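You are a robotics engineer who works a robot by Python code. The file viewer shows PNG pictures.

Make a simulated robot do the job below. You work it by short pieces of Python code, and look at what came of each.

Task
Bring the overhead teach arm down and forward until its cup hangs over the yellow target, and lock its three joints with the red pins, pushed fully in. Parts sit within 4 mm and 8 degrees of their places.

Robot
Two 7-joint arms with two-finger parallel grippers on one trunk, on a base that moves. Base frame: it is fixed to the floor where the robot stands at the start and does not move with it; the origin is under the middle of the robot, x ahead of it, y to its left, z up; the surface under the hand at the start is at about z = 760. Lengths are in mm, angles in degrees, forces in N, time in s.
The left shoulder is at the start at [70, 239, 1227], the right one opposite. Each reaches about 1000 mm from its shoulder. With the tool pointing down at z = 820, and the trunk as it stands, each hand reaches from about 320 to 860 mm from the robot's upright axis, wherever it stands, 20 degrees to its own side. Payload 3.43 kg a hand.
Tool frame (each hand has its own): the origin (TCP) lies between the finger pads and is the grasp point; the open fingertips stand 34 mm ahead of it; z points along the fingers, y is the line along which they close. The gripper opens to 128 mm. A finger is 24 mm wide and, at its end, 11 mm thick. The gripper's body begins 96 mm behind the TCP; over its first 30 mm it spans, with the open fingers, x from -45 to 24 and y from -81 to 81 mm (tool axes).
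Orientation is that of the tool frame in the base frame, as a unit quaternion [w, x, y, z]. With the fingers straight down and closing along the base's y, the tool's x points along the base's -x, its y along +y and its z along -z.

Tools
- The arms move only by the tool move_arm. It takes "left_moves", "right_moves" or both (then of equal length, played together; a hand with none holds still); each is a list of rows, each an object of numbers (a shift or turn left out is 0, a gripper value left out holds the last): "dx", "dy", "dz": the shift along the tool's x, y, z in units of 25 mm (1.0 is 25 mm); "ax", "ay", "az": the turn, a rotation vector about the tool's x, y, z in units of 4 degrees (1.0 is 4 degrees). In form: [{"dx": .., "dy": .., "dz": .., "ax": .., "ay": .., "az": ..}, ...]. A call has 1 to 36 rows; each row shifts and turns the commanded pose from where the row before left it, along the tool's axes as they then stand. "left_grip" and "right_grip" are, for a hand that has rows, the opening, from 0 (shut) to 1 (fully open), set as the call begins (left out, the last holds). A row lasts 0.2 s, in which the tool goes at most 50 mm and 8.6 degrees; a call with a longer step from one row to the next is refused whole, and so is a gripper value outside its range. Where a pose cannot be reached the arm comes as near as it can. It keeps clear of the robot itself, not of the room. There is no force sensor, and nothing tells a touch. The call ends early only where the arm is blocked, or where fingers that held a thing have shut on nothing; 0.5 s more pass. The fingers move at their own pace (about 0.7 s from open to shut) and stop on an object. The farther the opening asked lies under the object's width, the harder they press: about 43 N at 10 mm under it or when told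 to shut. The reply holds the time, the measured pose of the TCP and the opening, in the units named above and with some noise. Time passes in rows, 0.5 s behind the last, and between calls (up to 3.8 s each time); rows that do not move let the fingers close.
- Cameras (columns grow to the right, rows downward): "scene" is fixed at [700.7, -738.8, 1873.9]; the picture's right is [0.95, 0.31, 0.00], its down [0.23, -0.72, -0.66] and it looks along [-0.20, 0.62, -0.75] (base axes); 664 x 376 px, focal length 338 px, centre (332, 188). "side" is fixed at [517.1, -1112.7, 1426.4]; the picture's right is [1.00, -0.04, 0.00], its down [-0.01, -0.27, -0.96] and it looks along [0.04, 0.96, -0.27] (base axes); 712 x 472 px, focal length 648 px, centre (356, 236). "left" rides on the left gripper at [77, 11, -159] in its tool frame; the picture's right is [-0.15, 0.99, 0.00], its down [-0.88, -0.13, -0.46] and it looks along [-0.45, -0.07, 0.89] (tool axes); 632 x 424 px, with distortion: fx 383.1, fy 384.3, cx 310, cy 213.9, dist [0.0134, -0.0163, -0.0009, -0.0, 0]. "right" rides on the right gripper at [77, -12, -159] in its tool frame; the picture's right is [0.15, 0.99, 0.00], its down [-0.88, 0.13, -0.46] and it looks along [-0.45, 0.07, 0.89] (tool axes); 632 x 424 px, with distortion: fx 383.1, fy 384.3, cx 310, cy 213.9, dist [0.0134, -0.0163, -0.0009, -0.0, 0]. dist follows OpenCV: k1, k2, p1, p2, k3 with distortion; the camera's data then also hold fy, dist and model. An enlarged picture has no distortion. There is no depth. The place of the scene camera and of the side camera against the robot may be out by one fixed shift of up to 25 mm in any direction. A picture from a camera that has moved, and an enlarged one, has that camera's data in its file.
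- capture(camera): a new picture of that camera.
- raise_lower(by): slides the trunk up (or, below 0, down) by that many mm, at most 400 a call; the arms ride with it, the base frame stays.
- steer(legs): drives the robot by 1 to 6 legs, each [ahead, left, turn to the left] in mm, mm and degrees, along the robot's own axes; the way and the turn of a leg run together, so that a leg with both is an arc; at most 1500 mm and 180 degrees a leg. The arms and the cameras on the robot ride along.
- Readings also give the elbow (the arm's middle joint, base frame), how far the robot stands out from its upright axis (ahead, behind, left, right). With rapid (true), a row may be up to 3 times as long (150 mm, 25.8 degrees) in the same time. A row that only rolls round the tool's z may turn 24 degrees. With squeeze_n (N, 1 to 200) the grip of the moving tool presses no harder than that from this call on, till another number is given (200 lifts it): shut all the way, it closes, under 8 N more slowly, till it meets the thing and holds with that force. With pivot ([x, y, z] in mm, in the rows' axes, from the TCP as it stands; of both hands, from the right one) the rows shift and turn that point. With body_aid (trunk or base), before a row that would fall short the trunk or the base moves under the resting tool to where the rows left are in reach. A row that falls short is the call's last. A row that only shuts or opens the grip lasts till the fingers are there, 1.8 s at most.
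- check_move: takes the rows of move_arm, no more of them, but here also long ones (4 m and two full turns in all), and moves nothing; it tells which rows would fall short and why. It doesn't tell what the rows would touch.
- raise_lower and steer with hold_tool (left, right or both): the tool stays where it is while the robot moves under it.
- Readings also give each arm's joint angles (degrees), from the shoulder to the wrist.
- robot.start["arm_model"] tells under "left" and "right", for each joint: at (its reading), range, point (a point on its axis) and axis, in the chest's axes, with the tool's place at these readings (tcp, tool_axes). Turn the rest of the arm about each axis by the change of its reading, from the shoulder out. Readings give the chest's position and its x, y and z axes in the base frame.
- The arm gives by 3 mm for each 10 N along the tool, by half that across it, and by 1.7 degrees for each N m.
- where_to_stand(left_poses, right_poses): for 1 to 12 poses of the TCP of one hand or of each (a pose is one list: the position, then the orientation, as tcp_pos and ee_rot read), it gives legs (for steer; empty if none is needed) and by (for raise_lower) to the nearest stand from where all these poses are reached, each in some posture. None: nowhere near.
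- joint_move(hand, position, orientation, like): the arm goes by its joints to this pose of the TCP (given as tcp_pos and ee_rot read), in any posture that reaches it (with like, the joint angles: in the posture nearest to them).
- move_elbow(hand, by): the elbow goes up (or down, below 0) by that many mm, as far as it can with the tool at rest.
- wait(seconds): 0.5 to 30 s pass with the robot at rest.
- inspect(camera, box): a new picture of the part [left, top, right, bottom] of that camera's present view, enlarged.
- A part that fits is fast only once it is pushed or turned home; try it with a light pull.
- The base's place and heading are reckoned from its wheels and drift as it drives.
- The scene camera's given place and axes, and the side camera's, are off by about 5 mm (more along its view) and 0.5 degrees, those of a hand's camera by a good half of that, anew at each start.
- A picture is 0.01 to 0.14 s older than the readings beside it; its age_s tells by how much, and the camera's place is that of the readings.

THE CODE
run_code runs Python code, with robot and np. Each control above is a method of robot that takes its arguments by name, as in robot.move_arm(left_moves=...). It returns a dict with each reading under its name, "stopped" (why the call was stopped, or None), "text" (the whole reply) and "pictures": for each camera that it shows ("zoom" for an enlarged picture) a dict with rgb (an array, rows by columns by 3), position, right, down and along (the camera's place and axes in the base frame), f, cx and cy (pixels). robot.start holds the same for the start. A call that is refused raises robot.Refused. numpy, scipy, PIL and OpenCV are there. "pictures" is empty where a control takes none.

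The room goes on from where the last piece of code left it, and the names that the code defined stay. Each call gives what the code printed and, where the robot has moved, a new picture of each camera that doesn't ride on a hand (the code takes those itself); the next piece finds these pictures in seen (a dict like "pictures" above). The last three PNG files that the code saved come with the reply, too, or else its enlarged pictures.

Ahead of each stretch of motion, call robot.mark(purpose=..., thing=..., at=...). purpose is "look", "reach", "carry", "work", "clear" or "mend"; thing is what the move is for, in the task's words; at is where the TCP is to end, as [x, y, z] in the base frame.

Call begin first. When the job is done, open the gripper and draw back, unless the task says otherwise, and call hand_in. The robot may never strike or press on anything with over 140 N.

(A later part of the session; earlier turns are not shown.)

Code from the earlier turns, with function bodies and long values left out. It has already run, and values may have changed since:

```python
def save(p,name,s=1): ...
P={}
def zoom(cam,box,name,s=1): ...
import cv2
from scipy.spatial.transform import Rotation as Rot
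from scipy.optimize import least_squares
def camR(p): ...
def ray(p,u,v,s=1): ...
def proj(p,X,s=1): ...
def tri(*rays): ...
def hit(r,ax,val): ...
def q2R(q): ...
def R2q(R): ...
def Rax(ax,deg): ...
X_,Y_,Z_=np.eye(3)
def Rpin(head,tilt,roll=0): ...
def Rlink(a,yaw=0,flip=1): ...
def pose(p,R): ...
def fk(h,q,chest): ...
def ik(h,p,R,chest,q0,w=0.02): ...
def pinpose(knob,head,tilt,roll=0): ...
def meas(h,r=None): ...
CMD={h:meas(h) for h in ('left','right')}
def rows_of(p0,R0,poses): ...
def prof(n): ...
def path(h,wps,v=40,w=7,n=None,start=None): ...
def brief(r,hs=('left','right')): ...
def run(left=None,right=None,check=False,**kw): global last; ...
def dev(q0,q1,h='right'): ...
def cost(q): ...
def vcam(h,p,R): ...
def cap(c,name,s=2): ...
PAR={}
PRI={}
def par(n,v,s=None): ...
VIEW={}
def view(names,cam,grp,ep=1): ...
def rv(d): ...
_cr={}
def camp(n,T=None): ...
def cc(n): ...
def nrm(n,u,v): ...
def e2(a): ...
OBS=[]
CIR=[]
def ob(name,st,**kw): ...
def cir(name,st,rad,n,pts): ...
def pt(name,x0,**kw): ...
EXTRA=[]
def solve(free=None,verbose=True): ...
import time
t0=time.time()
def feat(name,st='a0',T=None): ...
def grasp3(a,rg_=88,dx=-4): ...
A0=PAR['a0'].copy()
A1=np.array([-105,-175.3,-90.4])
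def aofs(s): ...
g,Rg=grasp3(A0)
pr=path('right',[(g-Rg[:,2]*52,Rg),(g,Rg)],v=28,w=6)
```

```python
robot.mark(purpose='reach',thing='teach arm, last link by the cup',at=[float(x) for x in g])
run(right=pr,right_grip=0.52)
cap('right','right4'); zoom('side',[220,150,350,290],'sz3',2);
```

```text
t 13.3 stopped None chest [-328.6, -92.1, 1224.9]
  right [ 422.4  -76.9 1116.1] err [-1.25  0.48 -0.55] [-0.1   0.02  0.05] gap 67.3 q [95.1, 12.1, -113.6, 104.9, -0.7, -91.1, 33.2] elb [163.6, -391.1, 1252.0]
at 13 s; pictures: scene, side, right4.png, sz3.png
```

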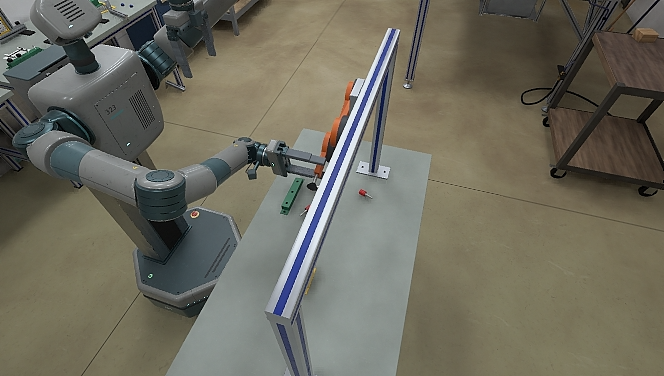

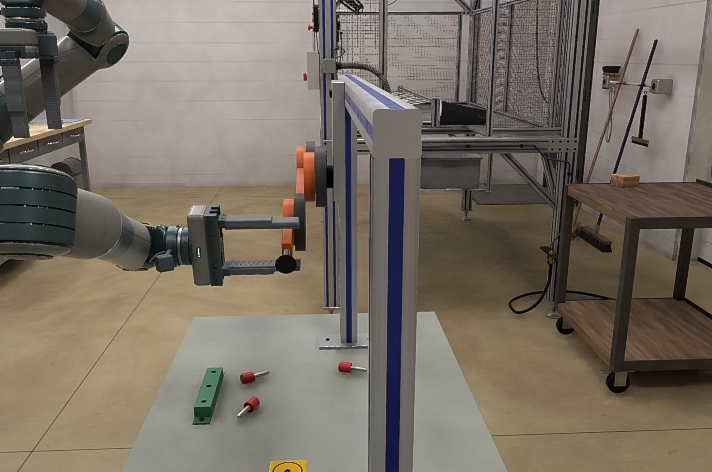

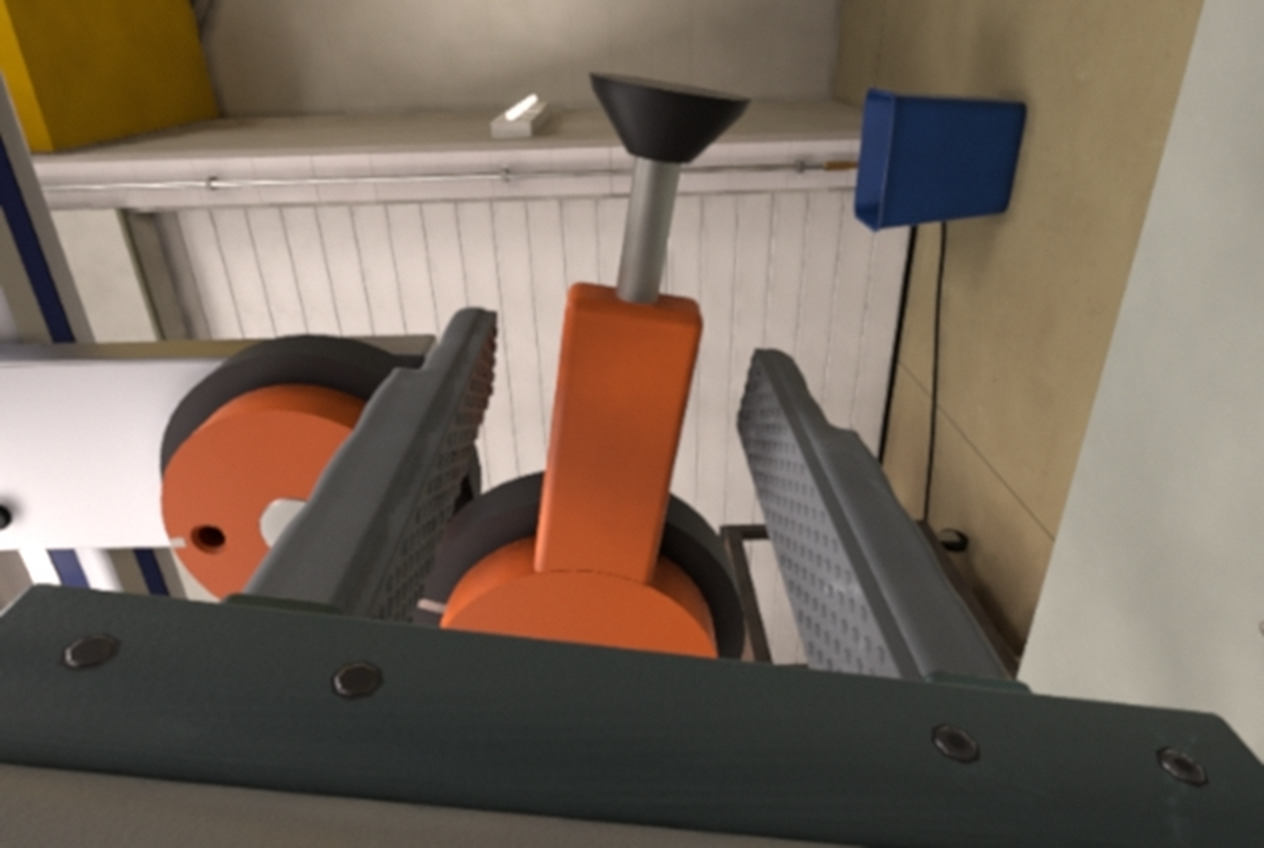

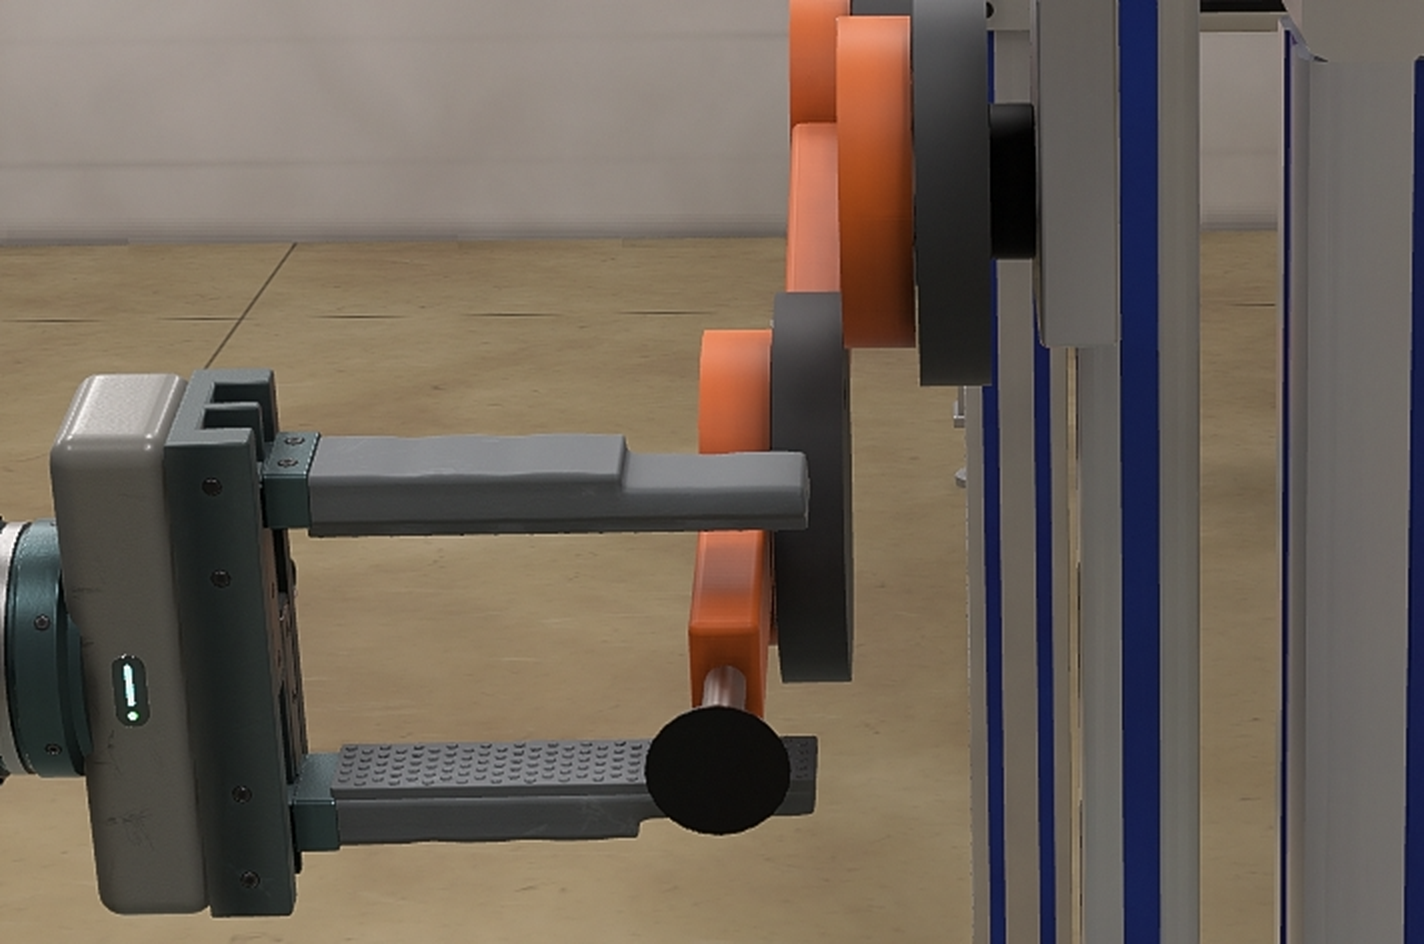

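```python
zoom('right',[70,240,240,320],'r4a',2)
run(right=[CMD['right']],right_grip=0)
cap('right','right5')
def aofs(s): return A0+(A1-A0)*s+np.array([0,-14.5,0])*np.sin(np.pi*s)
robot.mark(purpose='work',thing='teach arm: bring it down and forward until its cup is over the yellow target',at=[float(x) for x in grasp3(A1)[0]])
run(right=[grasp3(aofs(s)) for s in prof(9)*0.35])
cap('right','right6');
```

```text
t 14.4 stopped None chest [-328.4, -91.8, 1224.9]
  right [ 422.8  -76.5 1116. ] err [-0.85  0.88 -0.65] [-0.1   0.02  0.05] gap 31.8 q [95.1, 12.1, -113.6, 104.8, -0.7, -91.0, 33.1] elb [163.6, -391.1, 1252.0]
t 16.8 stopped None chest [-329.0, -89.1, 1225.8]
  right [ 424.5 -115.  1019. ] err [0.07 7.71 0.88] [-2.2  -0.62  0.74] gap 31.8 q [81.0, 18.0, -111.4, 102.3, -16.3, -87.5, 57.4] elb [146.4, -433.5, 1149.4]
at 17 s; pictures: scene, side, r4a.png, right5.png, right6.png
```

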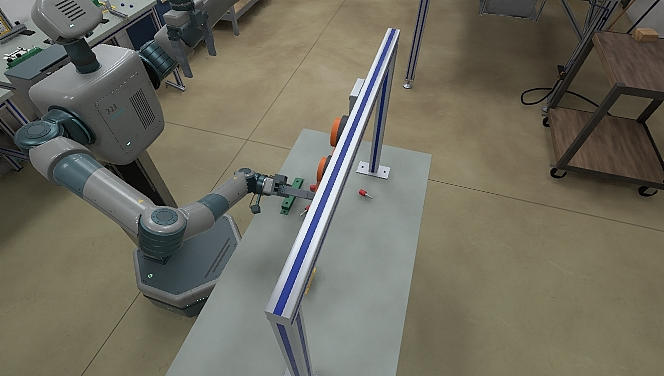

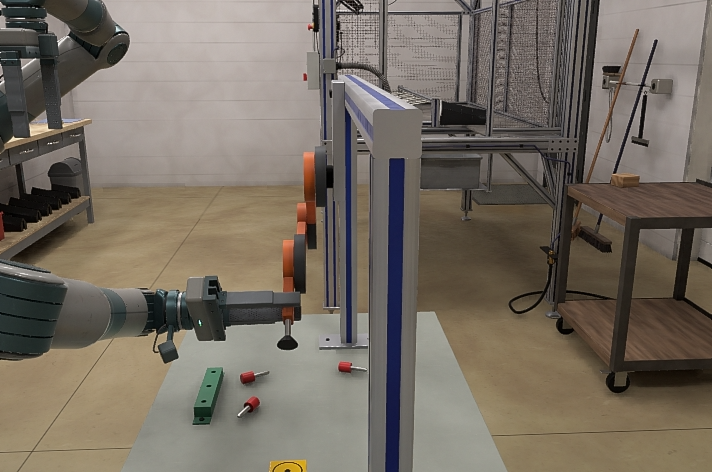

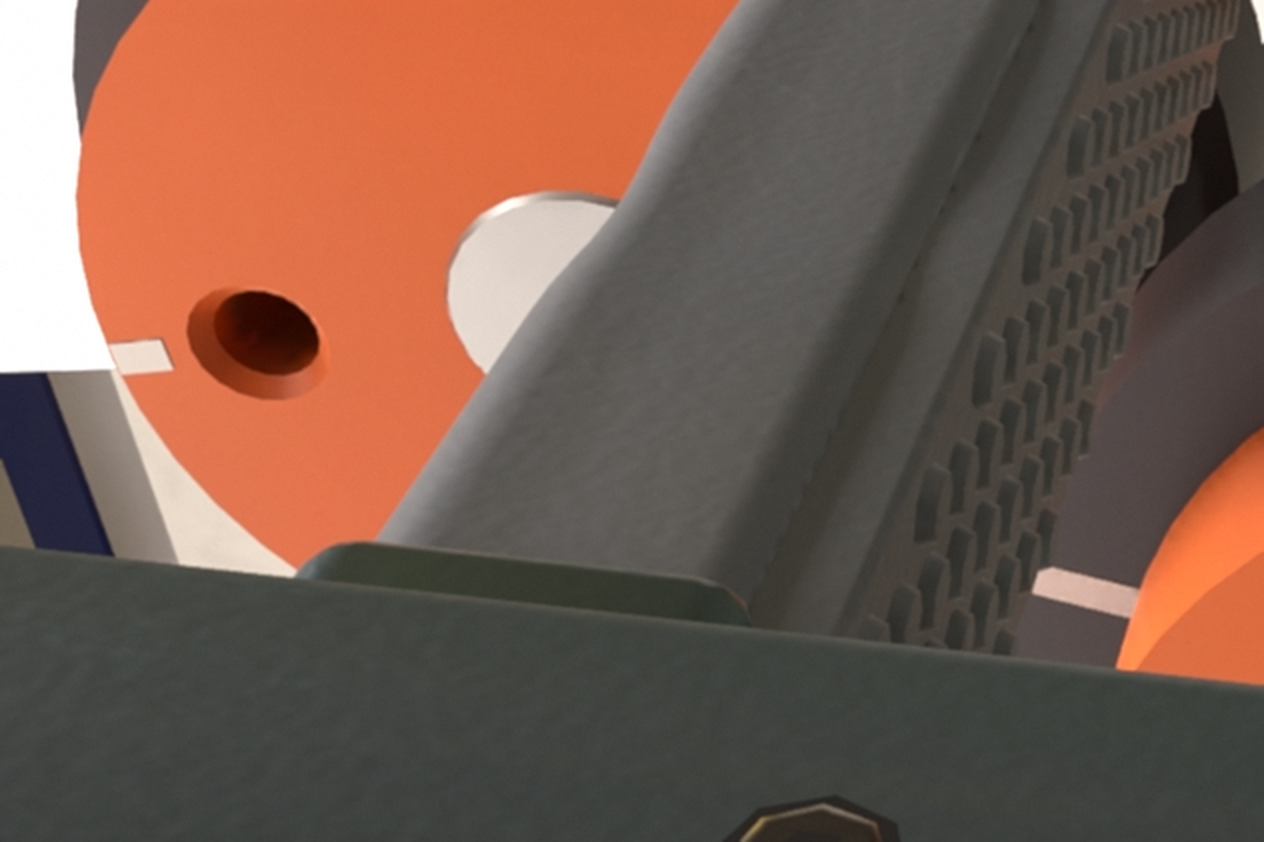

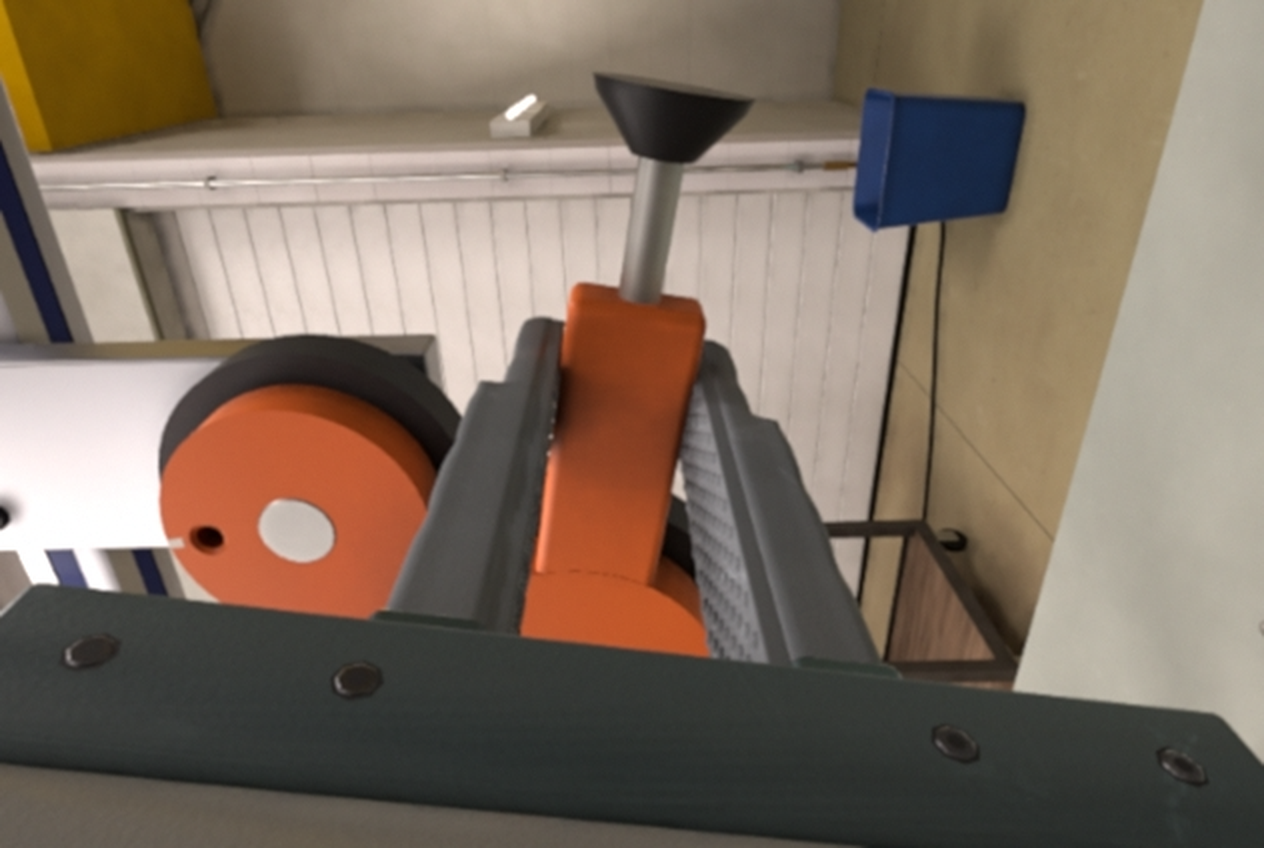

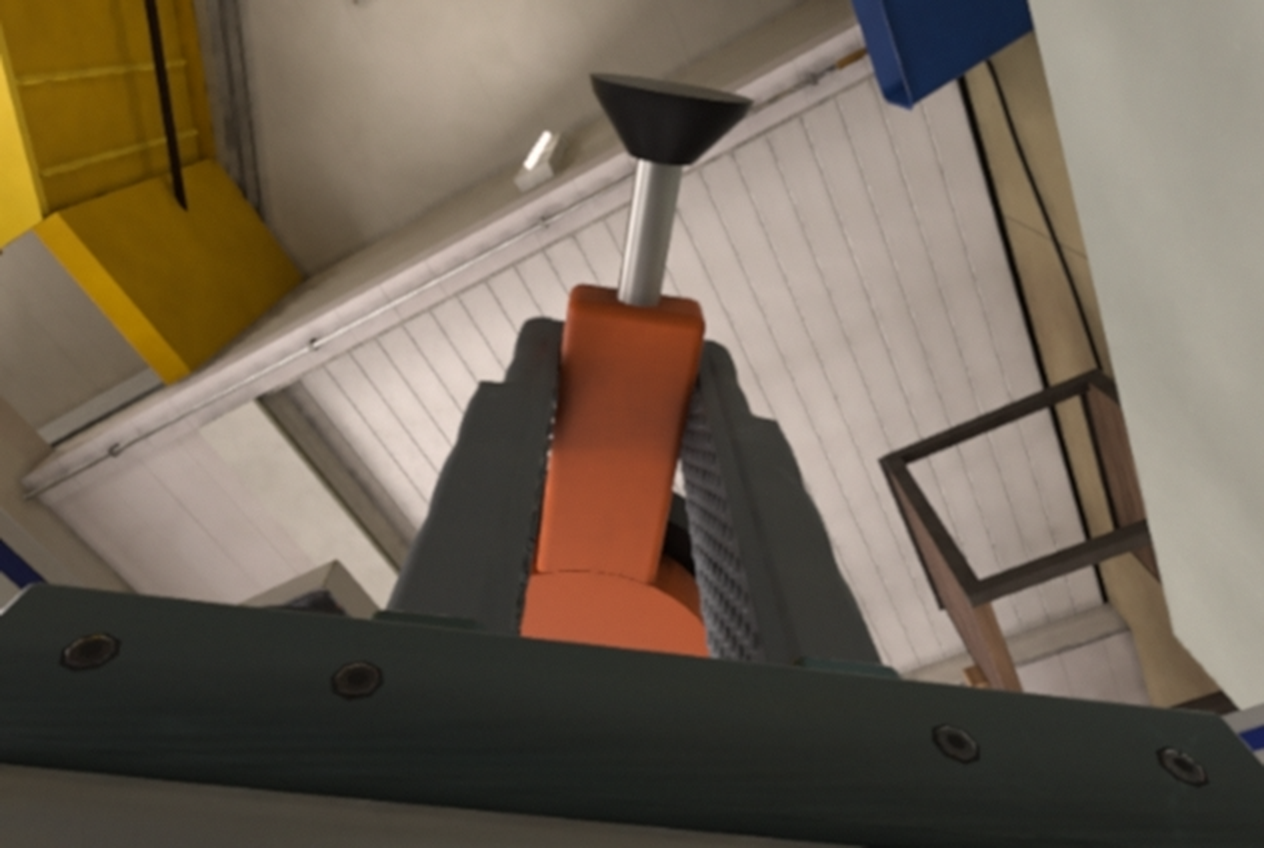

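```python
run(right=[grasp3(aofs(s)) for s in 0.35+prof(12)*0.57])
cap('right','right7');
```

```text
t 19.7 stopped None chest [-328.0, -88.3, 1226.5]
  right [ 427.2 -250.   907.9] err [0.41 9.12 2.06] [-3.55 -1.07  0.61] gap 35.7 q [63.9, 33.0, -104.1, 97.3, -36.4, -73.6, 105.0] elb [72.4, -539.2, 1054.2]
at 20 s; pictures: scene, side, right7.png
```

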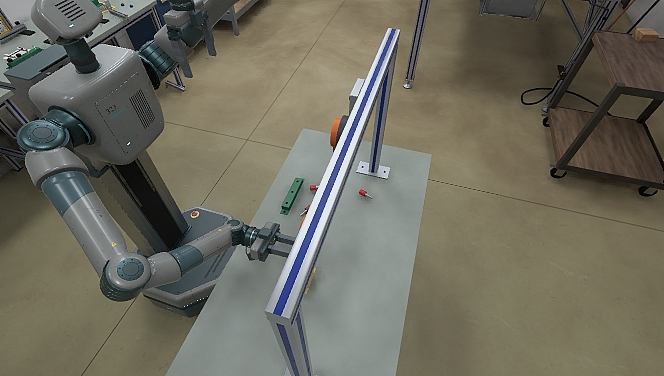

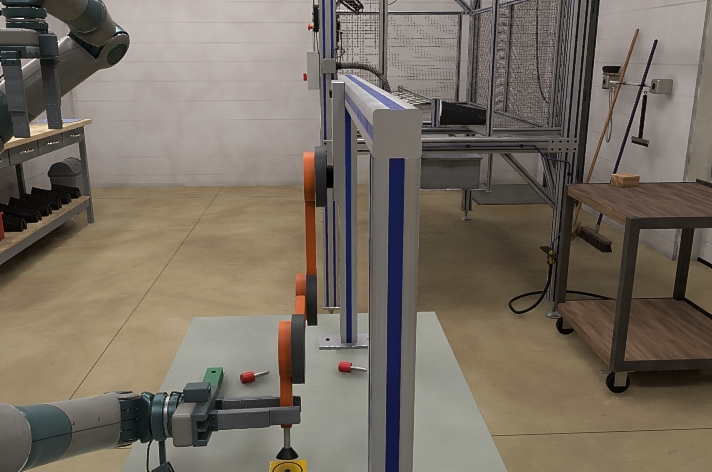

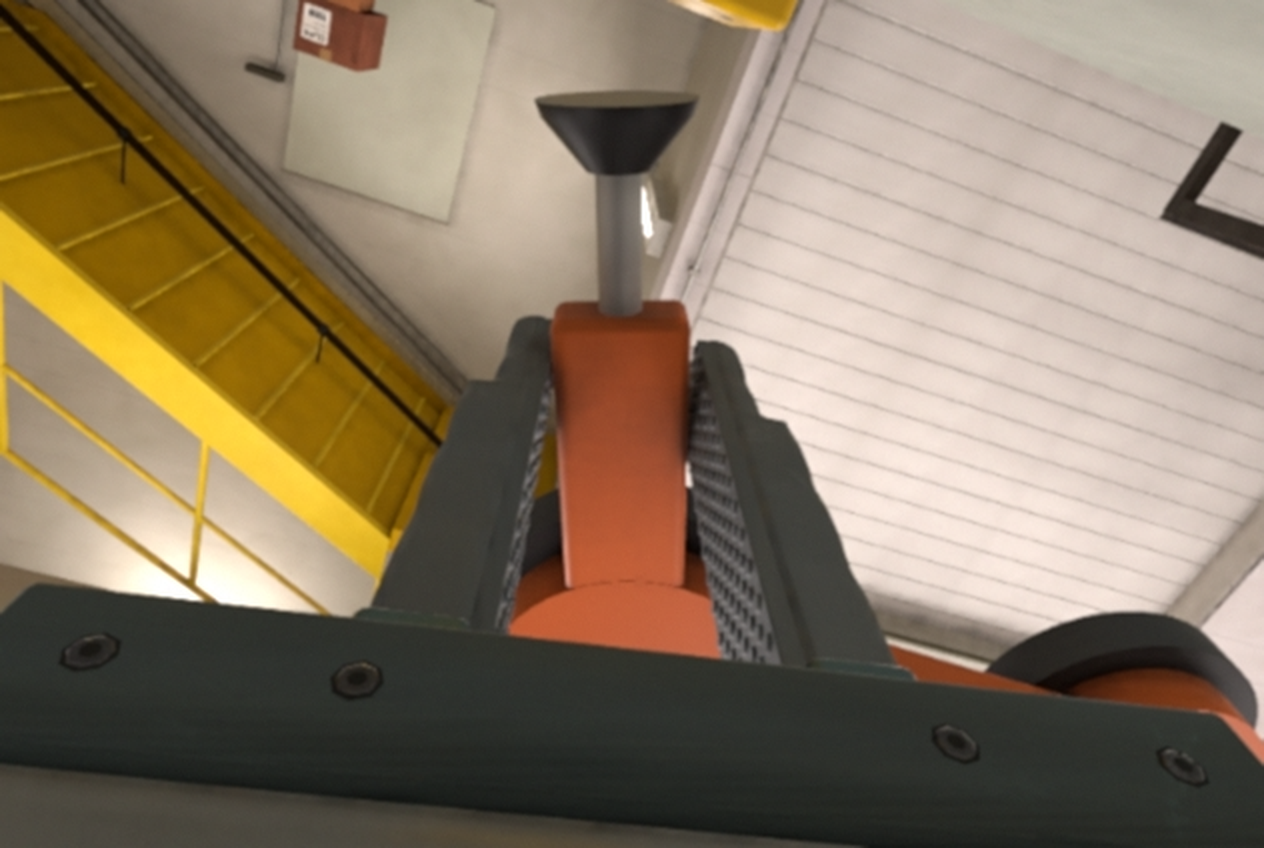

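```python
zoom('right',[200,30,420,215],'r7a',2)
zoom('right',[230,260,632,380],'r7b',2)
zoom('side',[240,260,350,472],'sz4',2);
```

```text
at 20 s; pictures: r7a.png, r7b.png, sz4.png
```

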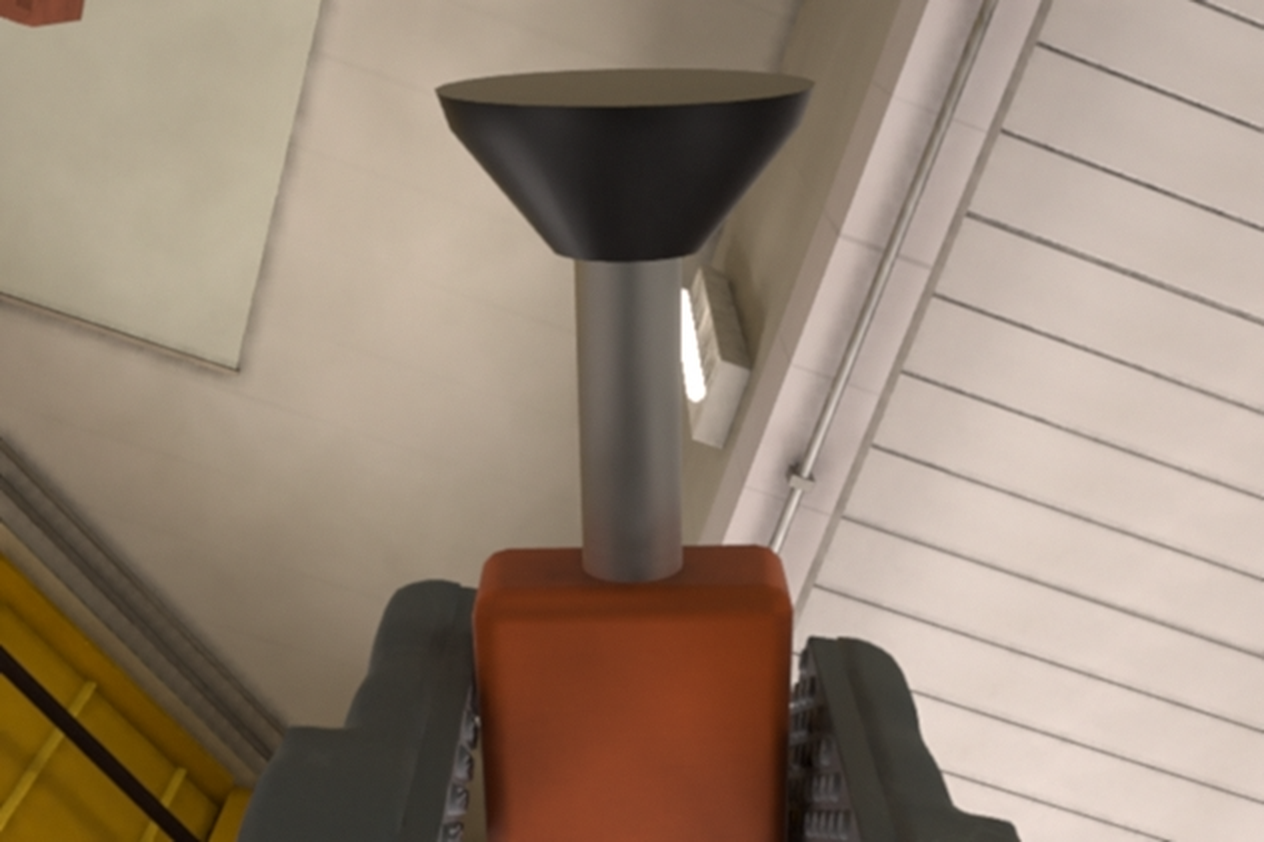

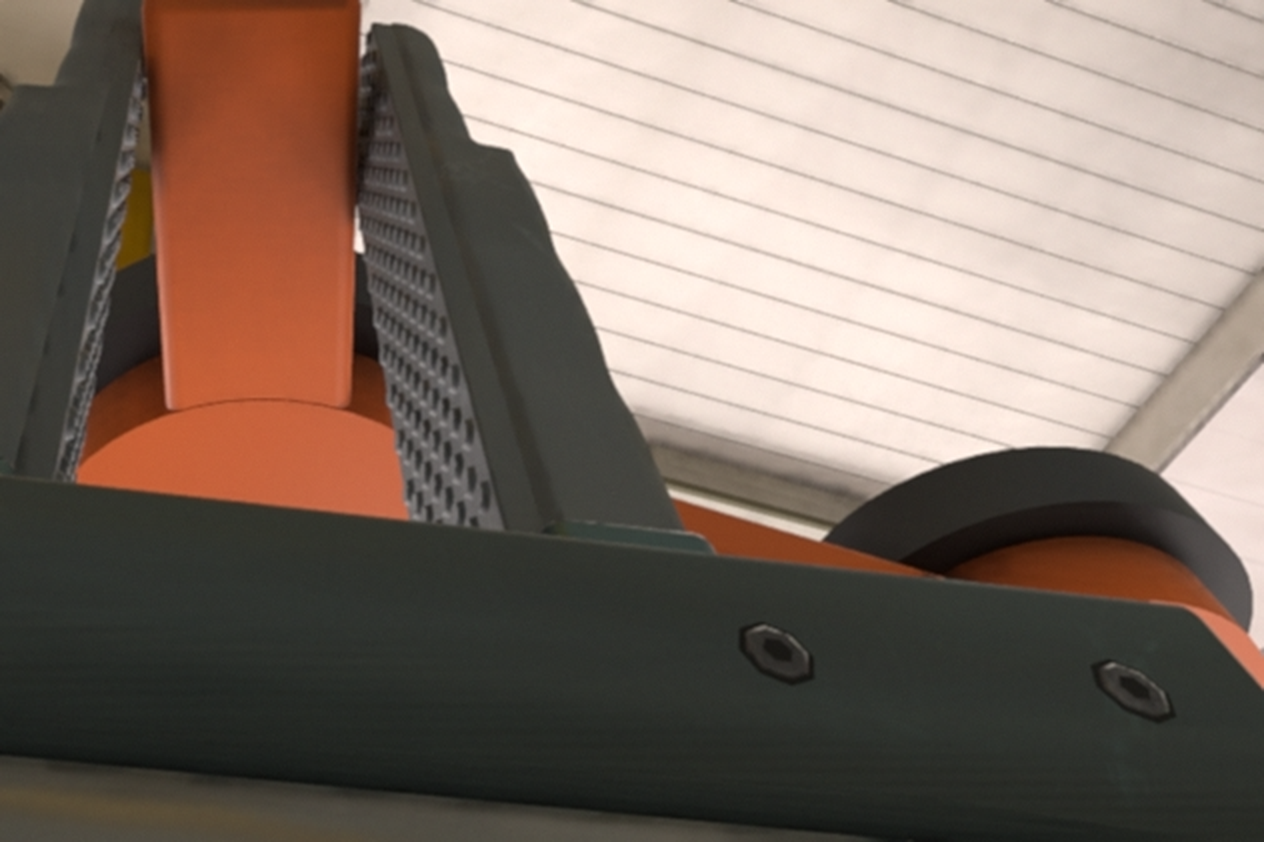

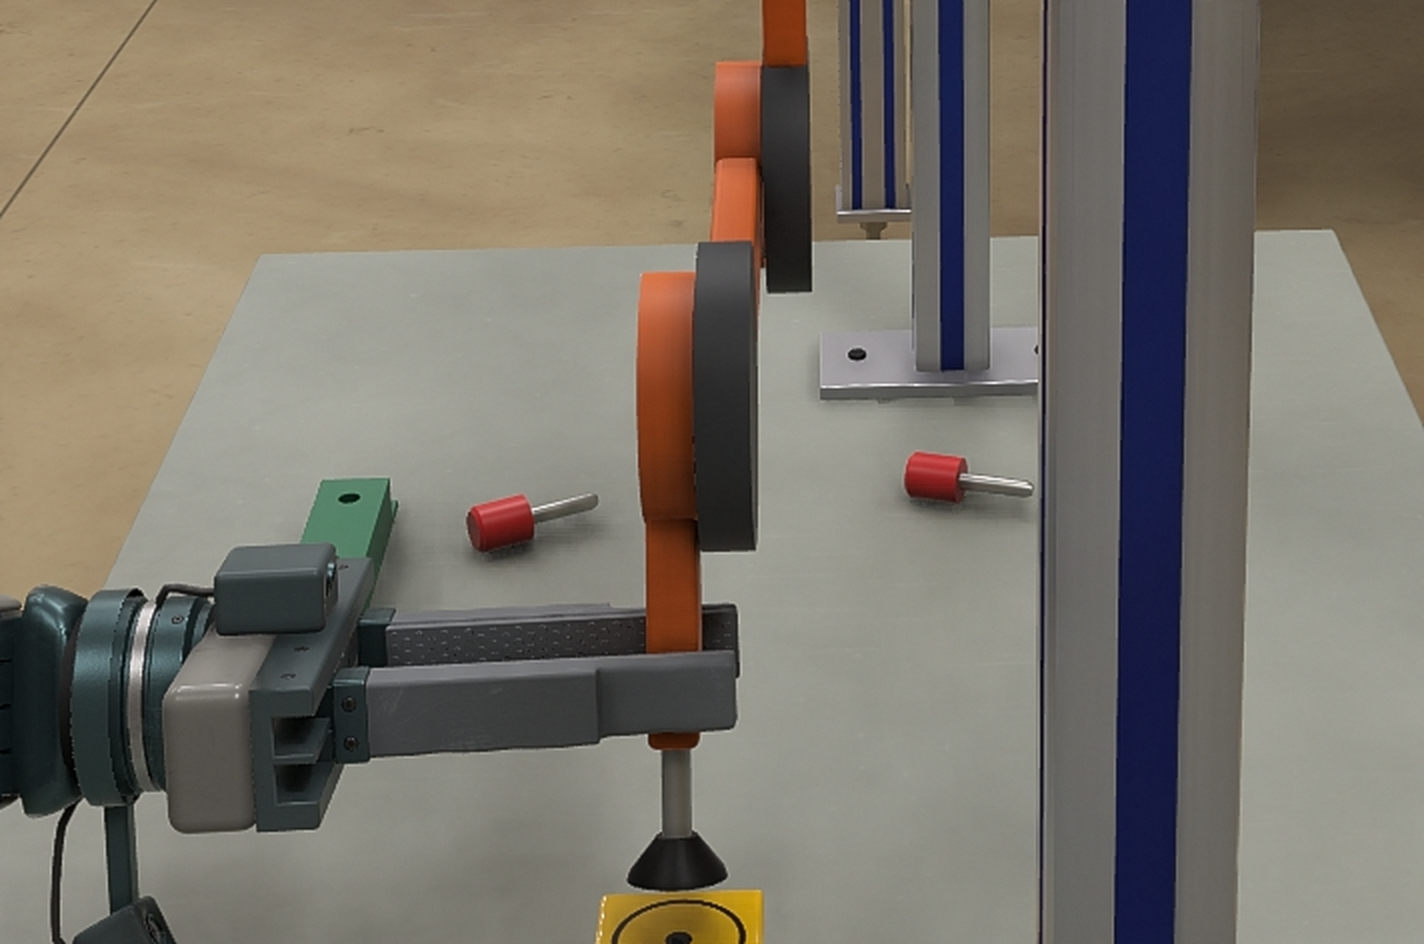

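```python
view(['right4','r4a'],'right','r4'); view(['right5'],'right','r5'); view(['right7','r7a','r7b'],'right','r7'); view(['sz3','sz4'],'side','s',0)
ob('H1','a0',r4a=(259,343)); ob('M1','a0',r4a=(140,357)); ob('U3','a0',right4=(670,87),sz3=(718,770,2)); ob('C1','a0',right5=(296,531))
par('a7',[-91,-177,-109])
ob('U3','a7',r7a=(625,87))
cir('J3','a7','Ro','r7b',[(82,462),(170,411),(270,399),(350,408),(392,428)])
cir('G2','a7','Rg','r7b',[(905,560),(1000,516),(1080,502),(1200,550),(1251,615)])
ob('b1',None,sz4=(857,353)); ob('k3',None,sz4=(349,498)); ob('tgt',None,sz4=(678,940,3))
solve(verbose=['J1','yaw','lay','L','a0','a7','lock','tgt','ho','m_right','m_left','g_r7'])
print(ray('r7a',625,87,2)[1]*1000,ray('right7',617,100,2)[1]*1000)
p,R=meas('right'); print('J3 in tool',R.T@(feat('J3','a7')-p),'cup',R.T@(feat('U3','a7')-p))
```

```text
m_left [-0.68 -0.23 -0.21 -0.04  0.03  0.4 ] +- [1.37 1.2  1.13 0.12 0.13 0.15]
m_right [-1.47 -2.43 -2.75  0.04  0.23 -0.  ] +- [0.88 0.79 0.76 0.1  0.08 0.1 ]
J1 [ 463.87  -21.23 1220.33] +- [0.79 0.9  0.74]
yaw [1.12] +- [0.11]
lay [19.] +- [0.17]
L [219.88 200.06 159.7 ] +- [0.29 0.29 0.32]
a0 [  -4.95 -159.97 -169.95] +- [0.11 0.11 0.16]
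lock [-104.    -70.52   84.53] +- [20.    0.71  0.43]
tgt [ 439.03 -278.19  822.96] +- [1.34 1.1  2.01]
ho [ 89.89 185.08 185.08] +- [0.58 0.41 0.34]
g_r7 [ 0.04 -0.17  0.07  0.09 -0.02 -0.05] +- [0.4  0.39 0.37 0.1  0.09 0.1 ]
a7 [ -89.05 -177.65 -109.61] +- [0.3  0.19 0.2 ]
rms 0.7723136852384723 bad [] [('G2', 'r7b', np.float64(-10.4))]
[995.34  46.86  84.25] [995.18  47.38  85.92]
J3 in tool [-88.64  16.12   4.88] cup [69.11 -9.69 11.29]
at 20 s; pictures: none, as the robot has not moved
```

```python
del CIR[-2]
def hand3(a,j3t,tw,defl=(0,0,0),droll=0):
    T=dict(PAR); T['tmp']=np.array(a,float); R=Rlink(a[2]+tw,PAR['yaw'][0])
    p=feat('J3','tmp',T)-R@np.array(j3t)
    return p-np.array(defl), Rlink(a[2]+tw-droll,PAR['yaw'][0])
a7=PAR['a7'].copy(); a8=np.array([-104.4,-175.2,-147.]); j3t=[-88.64,16.12,3.0]
p0_,R0_=hand3(a7,j3t,9.3,(0.4,9.1,2.1),-3.55); off=CMD['right'][0]-p0_; print(off,np.degrees(Rot.from_matrix(CMD['right'][1]@R0_.T).as_rotvec()))
pr=[]
for s in prof(9):
    a=a7+(a8-a7)*np.array([s**1.5,s**1.5,s]); p_,R_=hand3(a,j3t,9.3,(0.4,9.1+s,2.1),-3.55+s); pr.append((p_+off,R_))
print(np.array([p for p,_ in pr]))
robot.mark(purpose='work',thing='teach arm: draw shoulder and elbow joints to their lock marks',at=[float(x) for x in pr[-1][0]])
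run(right=pr,check=True)
if np.linalg.norm(off)<4:
    run(right=pr); cap('right','right8'); zoom('right',[200,30,420,215],'r8a',2); zoom('right',[230,230,400,340],'r8b',2)
```

```text
[-0.14 -0.09 -0.02] [ 0.    0.   -0.13]
[[ 426.83 -260.95  906.39]
 [ 426.95 -267.43  908.02]
 [ 427.19 -279.96  911.05]
 [ 427.52 -296.75  915.47]
 [ 427.87 -314.78  920.99]
 [ 428.23 -333.61  927.79]
 [ 428.54 -349.66  934.57]
 [ 428.73 -359.36  939.15]
 [ 428.79 -362.6   940.77]]
9 rows: every row is in reach
t 21.9 stopped None chest [-329.2, -89.8, 1225.8]
  right [ 427.7 -348.9  943.1] err [-1.09 13.7   2.33] [-0.98 -0.51  0.85] gap 33.2 q [74.7, 43.9, -114.7, 102.3, -35.1, -69.2, 77.9] elb [50.0, -605.6, 1124.0]
at 22 s; pictures: scene, side, right8.png, r8a.png, r8b.png
```

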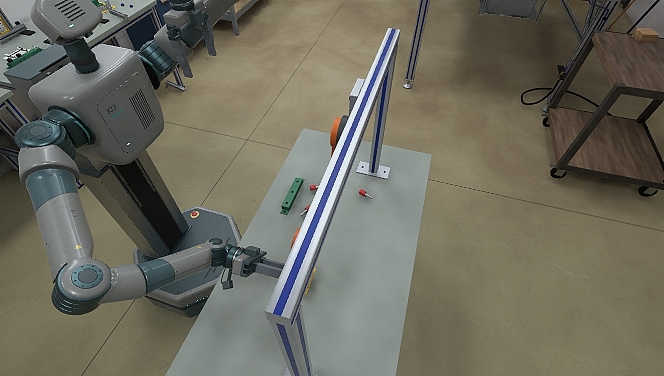

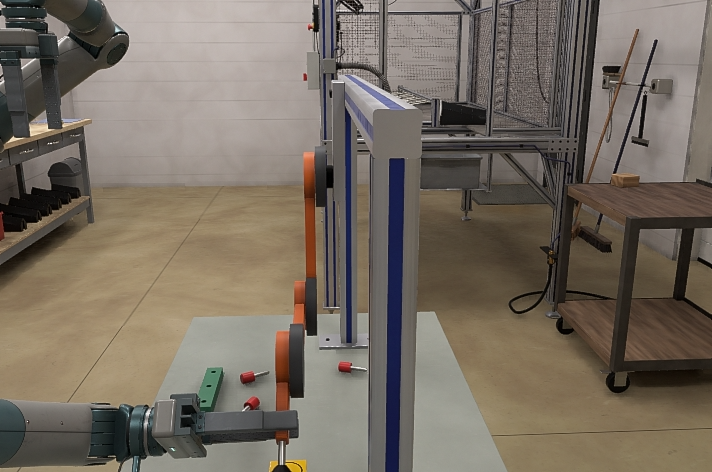

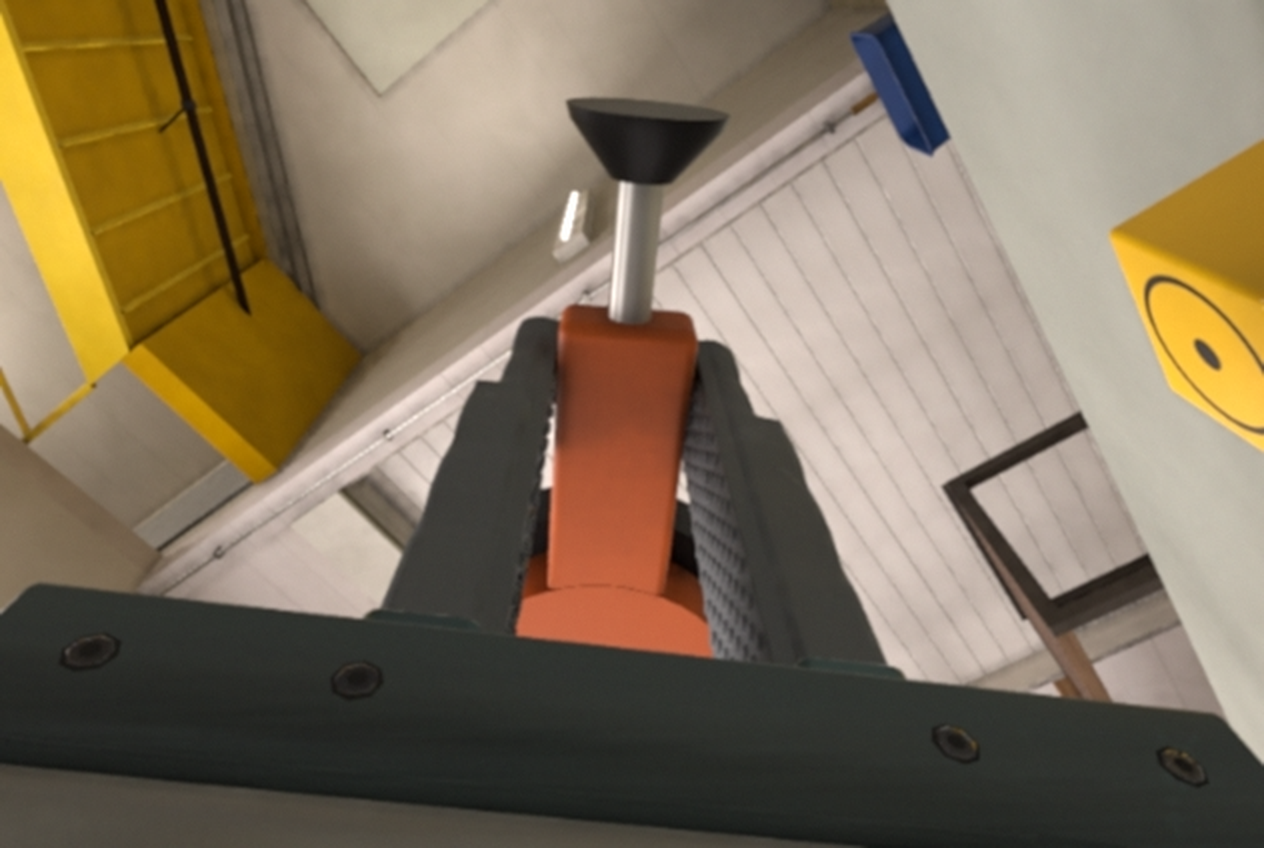

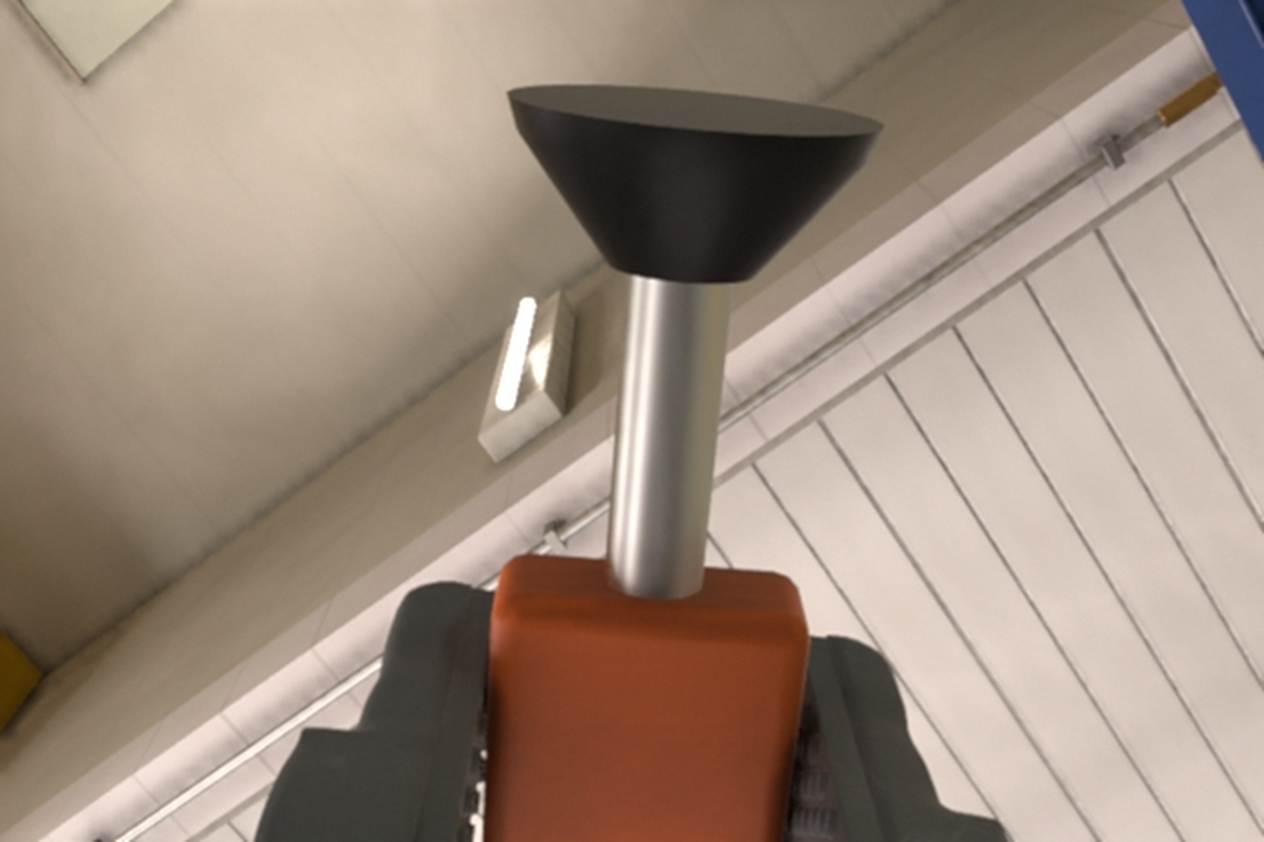

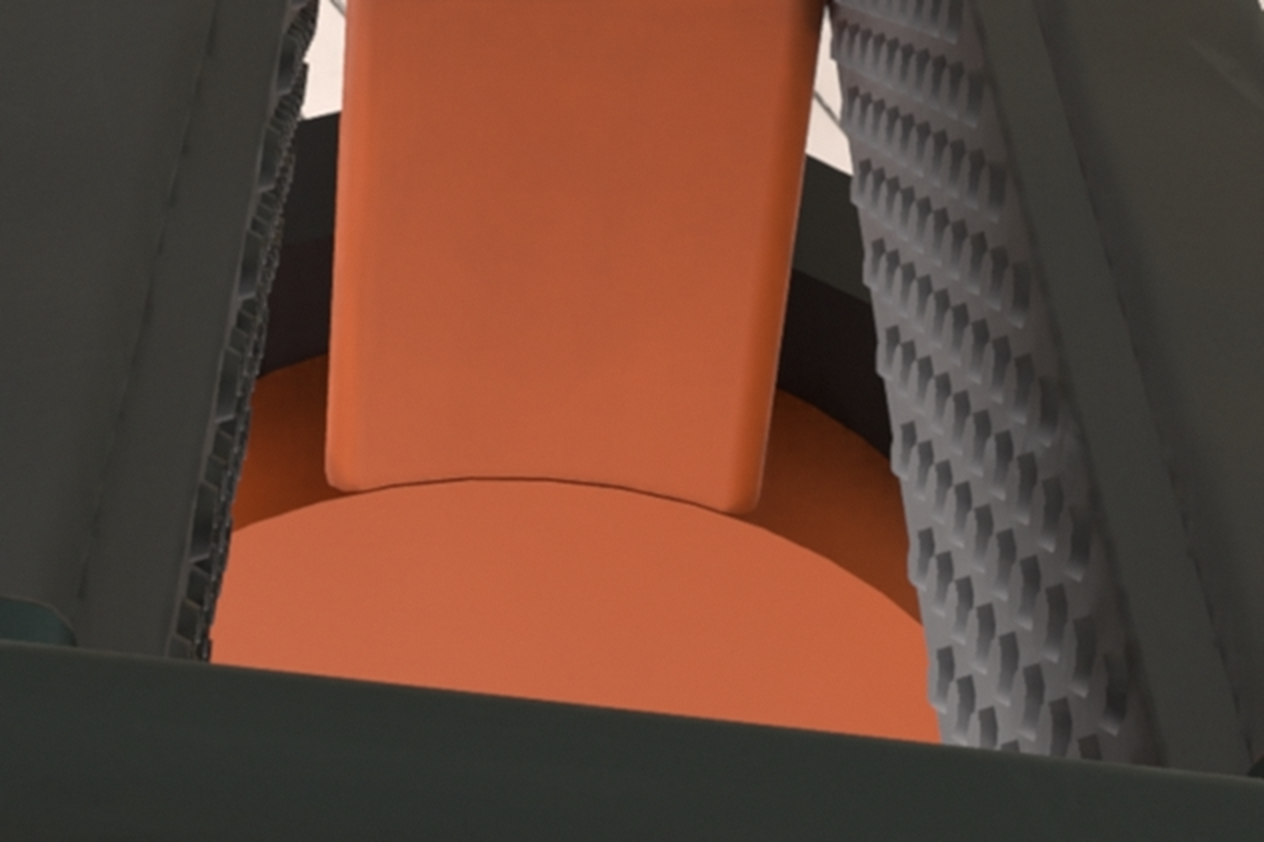

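```python
view(['right8','r8a','r8b'],'right','r8')
par('a8',[-103,-175,-140])
ob('U3','a8',r8a=(696,110)); ob('tgt',None,right8=(1207,354))
cir('J3','a8','Ro','r8b',[(232,531),(350,491),(520,477),(740,514),(918,620)])
def redhull(n,uv,s=2,m=40):
    im=np.asarray(P[n]['rgb']).astype(np.float32); k=3
    im=cv2.resize(cv2.GaussianBlur(im,(0,0),0.6),None,fx=k,fy=k,interpolation=cv2.INTER_CUBIC)
    R_,G_,B_=im[...,0],im[...,1],im[...,2]
    msk=((R_>1.65*G_)&(R_>45)&(G_-B_<0.14*(R_-B_))).astype(np.uint8)
    msk=cv2.morphologyEx(msk,cv2.MORPH_OPEN,np.ones((5,5),np.uint8))
    cs,_=cv2.findContours(msk,cv2.RETR_EXTERNAL,cv2.CHAIN_APPROX_NONE)
    c=max(cs,key=lambda c:cv2.pointPolygonTest(c,(uv[0]/s*k,uv[1]/s*k),True)); h=cv2.convexHull(c)
    c=np.array([q for q in c[:,0] if cv2.pointPolygonTest(h,(float(q[0]),float(q[1])),True)<2.5])
    c=c[np.linspace(0,len(c)-1,m).astype(int)]
    return (c+.5)/k*2
th=np.linspace(0,2*np.pi,48,endpoint=False)
def ring(c,d,r):
    a=np.cross(d,Z_+0.01*Y_); a/=np.linalg.norm(a); b=np.cross(d,a); return c+r*(np.outer(np.cos(th),a)+np.outer(np.sin(th),b))
def pdir(v): h,e=np.radians(v[3:5]); return np.array([np.cos(h)*np.cos(e),np.sin(h)*np.cos(e),np.sin(e)])
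def knobpts(v,D):
    d=pdir(v); c=v[:3]; return np.vstack([ring(c,d,D[0]),ring(c-d*(D[1]-D[2]),d,D[0]),ring(c-d*D[1],d,D[0]-D[2])])
def shaftpts(v,D):
    d=pdir(v); c=v[:3]; return np.vstack([ring(c-d*5,d,D[3]),ring(c+d*(D[4]-3.5),d,D[3]),ring(c+d*D[4],d,D[3]-2)])
def hulld(X,o,R,xy):
    c=(X-o)@R; q=c[:,:2]/c[:,2:]; idx=cv2.convexHull((q*1000).astype(np.float32),returnPoints=False)[:,0]; H=q[idx]
    E=np.roll(H,-1,0)-H; N=np.c_[E[:,1],-E[:,0]]; N/=np.linalg.norm(N,axis=1)[:,None]
    if ((H.mean(0)-H[0])@N[0])>0: N=-N
    return (xy@N.T-(H*N).sum(1)).max(1)
par('D',[12.5,30,2.5,4,35],[1,2,.5,.3,3])
def sil(pin,n,uvs,fn=knobpts,px=1.5):
    d=np.array([nrm(n,*uv) for uv in uvs]); xy=d[:,:2]/d[:,2:]; s=px/P[n]['f']
    g=lambda T,gc: hulld(fn(T[pin],T['D']),*gc(n),xy)/s
    g.tag=(pin,n,fn.__name__); EXTRA.append(g)
par('pA',[348,-8,772,-114,0],[50,50,50,30,.5]); par('pB',[345,122,772,28,0],[50,50,50,30,.5]); par('pC',[552,148,772,-17,0],[50,50,50,30,.5])
for pin,n,uv in [('pA','lz1',(410,535)),('pB','lz1',(925,340)),('pA','sz1',(525,450)),('pB','sz1',(485,270)),('pC','sz1',(1170,198)),('pA','l1a',(586,403)),('pB','l1a',(784,342)),('pC','lz3',(163,268)),('pC','r2c',(1030,285)),('pC','r3e',(590,490))]:
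    sil(pin,n,redhull(n,uv))
sil('pC','r3e',[(499,366),(465,265),(429,162),(462,124),(503,150),(541,252),(578,352)],shaftpts,1)
sil('pC','r2c',[(1018,218),(1033,100),(1058,77),(1074,98),(1059,216)],shaftpts,1)
sil('pA','lz1',[(335,492),(188,453),(163,468),(177,491),(330,528)],shaftpts,1)
sil('pB','lz1',[(985,388),(1080,519),(1075,544),(1050,541),(955,412)],shaftpts,1)
sil('pB','sz1',[(540,246),(625,222),(638,233),(630,247),(540,270)],shaftpts,1)
sil('pA','sz1',[(455,495),(411,535),(412,556),(432,555),(475,515)],shaftpts,1)
sil('pC','sz1',[(1230,194),(1322,203),(1334,216),(1320,228),(1230,219)],shaftpts,1)
t0=time.time(); solve(verbose=['J1','yaw','a8','lock','tgt','m_right','m_left','m_side','D','pA','pB','pC','k1','k3']); print(time.time()-t0)
for g in EXTRA: print(g.tag,np.sqrt((g(PAR,camp)**2).mean()).round(2))
p,R=meas('right'); print('J3 in tool',R.T@(feat('J3','a8')-p),'cup',R.T@(feat('U3','a8')-p))
```

```text
m_left [-0.89 -0.62 -0.26 -0.05  0.08  0.42] +- [1.27 1.09 1.08 0.1  0.12 0.14]
m_right [-1.43 -2.59 -2.12  0.03  0.26 -0.04] +- [0.8  0.72 0.71 0.09 0.07 0.1 ]
m_side [  1.16   7.81 -10.6    0.27   0.02   0.08] +- [2.92 2.98 2.73 0.16 0.16 0.18]
J1 [ 464.16  -21.07 1219.93] +- [0.74 0.84 0.69]
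yaw [1.05] +- [0.1]
lock [-104.    -70.55   84.55] +- [20.    0.71  0.43]
tgt [ 439.89 -278.1   820.98] +- [1.1  0.85 0.91]
k1 [262.47  -5.19 785.71] +- [0.95 0.91 1.38]
k3 [259.97 114.89 785.94] +- [1.   1.09 1.53]
a8 [-104.98 -178.47 -140.12] +- [0.2  0.21 0.22]
D [10.7  25.87  1.79  3.94 36.19] +- [0.05 0.17 0.26 0.07 0.21]
pA [ 346.58   -5.5   770.91 -114.53   -0.17] +- [0.96 0.85 1.17 0.34 0.36]
pB [341.54 121.12 771.26  27.72  -0.13] +- [0.99 0.92 1.31 0.4  0.4 ]
pC [548.44 149.74 771.52 -17.84  -0.15] +- [1.17 1.06 1.16 0.45 0.33]
rms 0.4450571071996989 bad [] []
17.996588706970215
('pA', 'lz1', 'knobpts') 0.27
('pB', 'lz1', 'knobpts') 0.3
('pA', 'sz1', 'knobpts') 0.46
('pB', 'sz1', 'knobpts') 0.62
('pC', 'sz1', 'knobpts') 0.31
('pA', 'l1a', 'knobpts') 0.2
('pB', 'l1a', 'knobpts') 0.15
('pC', 'lz3', 'knobpts') 0.13
('pC', 'r2c', 'knobpts') 0.22
('pC', 'r3e', 'knobpts') 0.44
('pC', 'r3e', 'shaftpts') 0.57
('pC', 'r2c', 'shaftpts') 0.45
('pA', 'lz1', 'shaftpts') 1.49
('pB', 'lz1', 'shaftpts') 0.56
('pB', 'sz1', 'shaftpts') 0.8
('pA', 'sz1', 'shaftpts') 0.25
('pC', 'sz1', 'shaftpts') 0.83
J3 in tool [-91.36   6.03   6.13] cup [67.96 -5.09 12.81]
at 22 s; pictures: none, as the robot has not moved
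```

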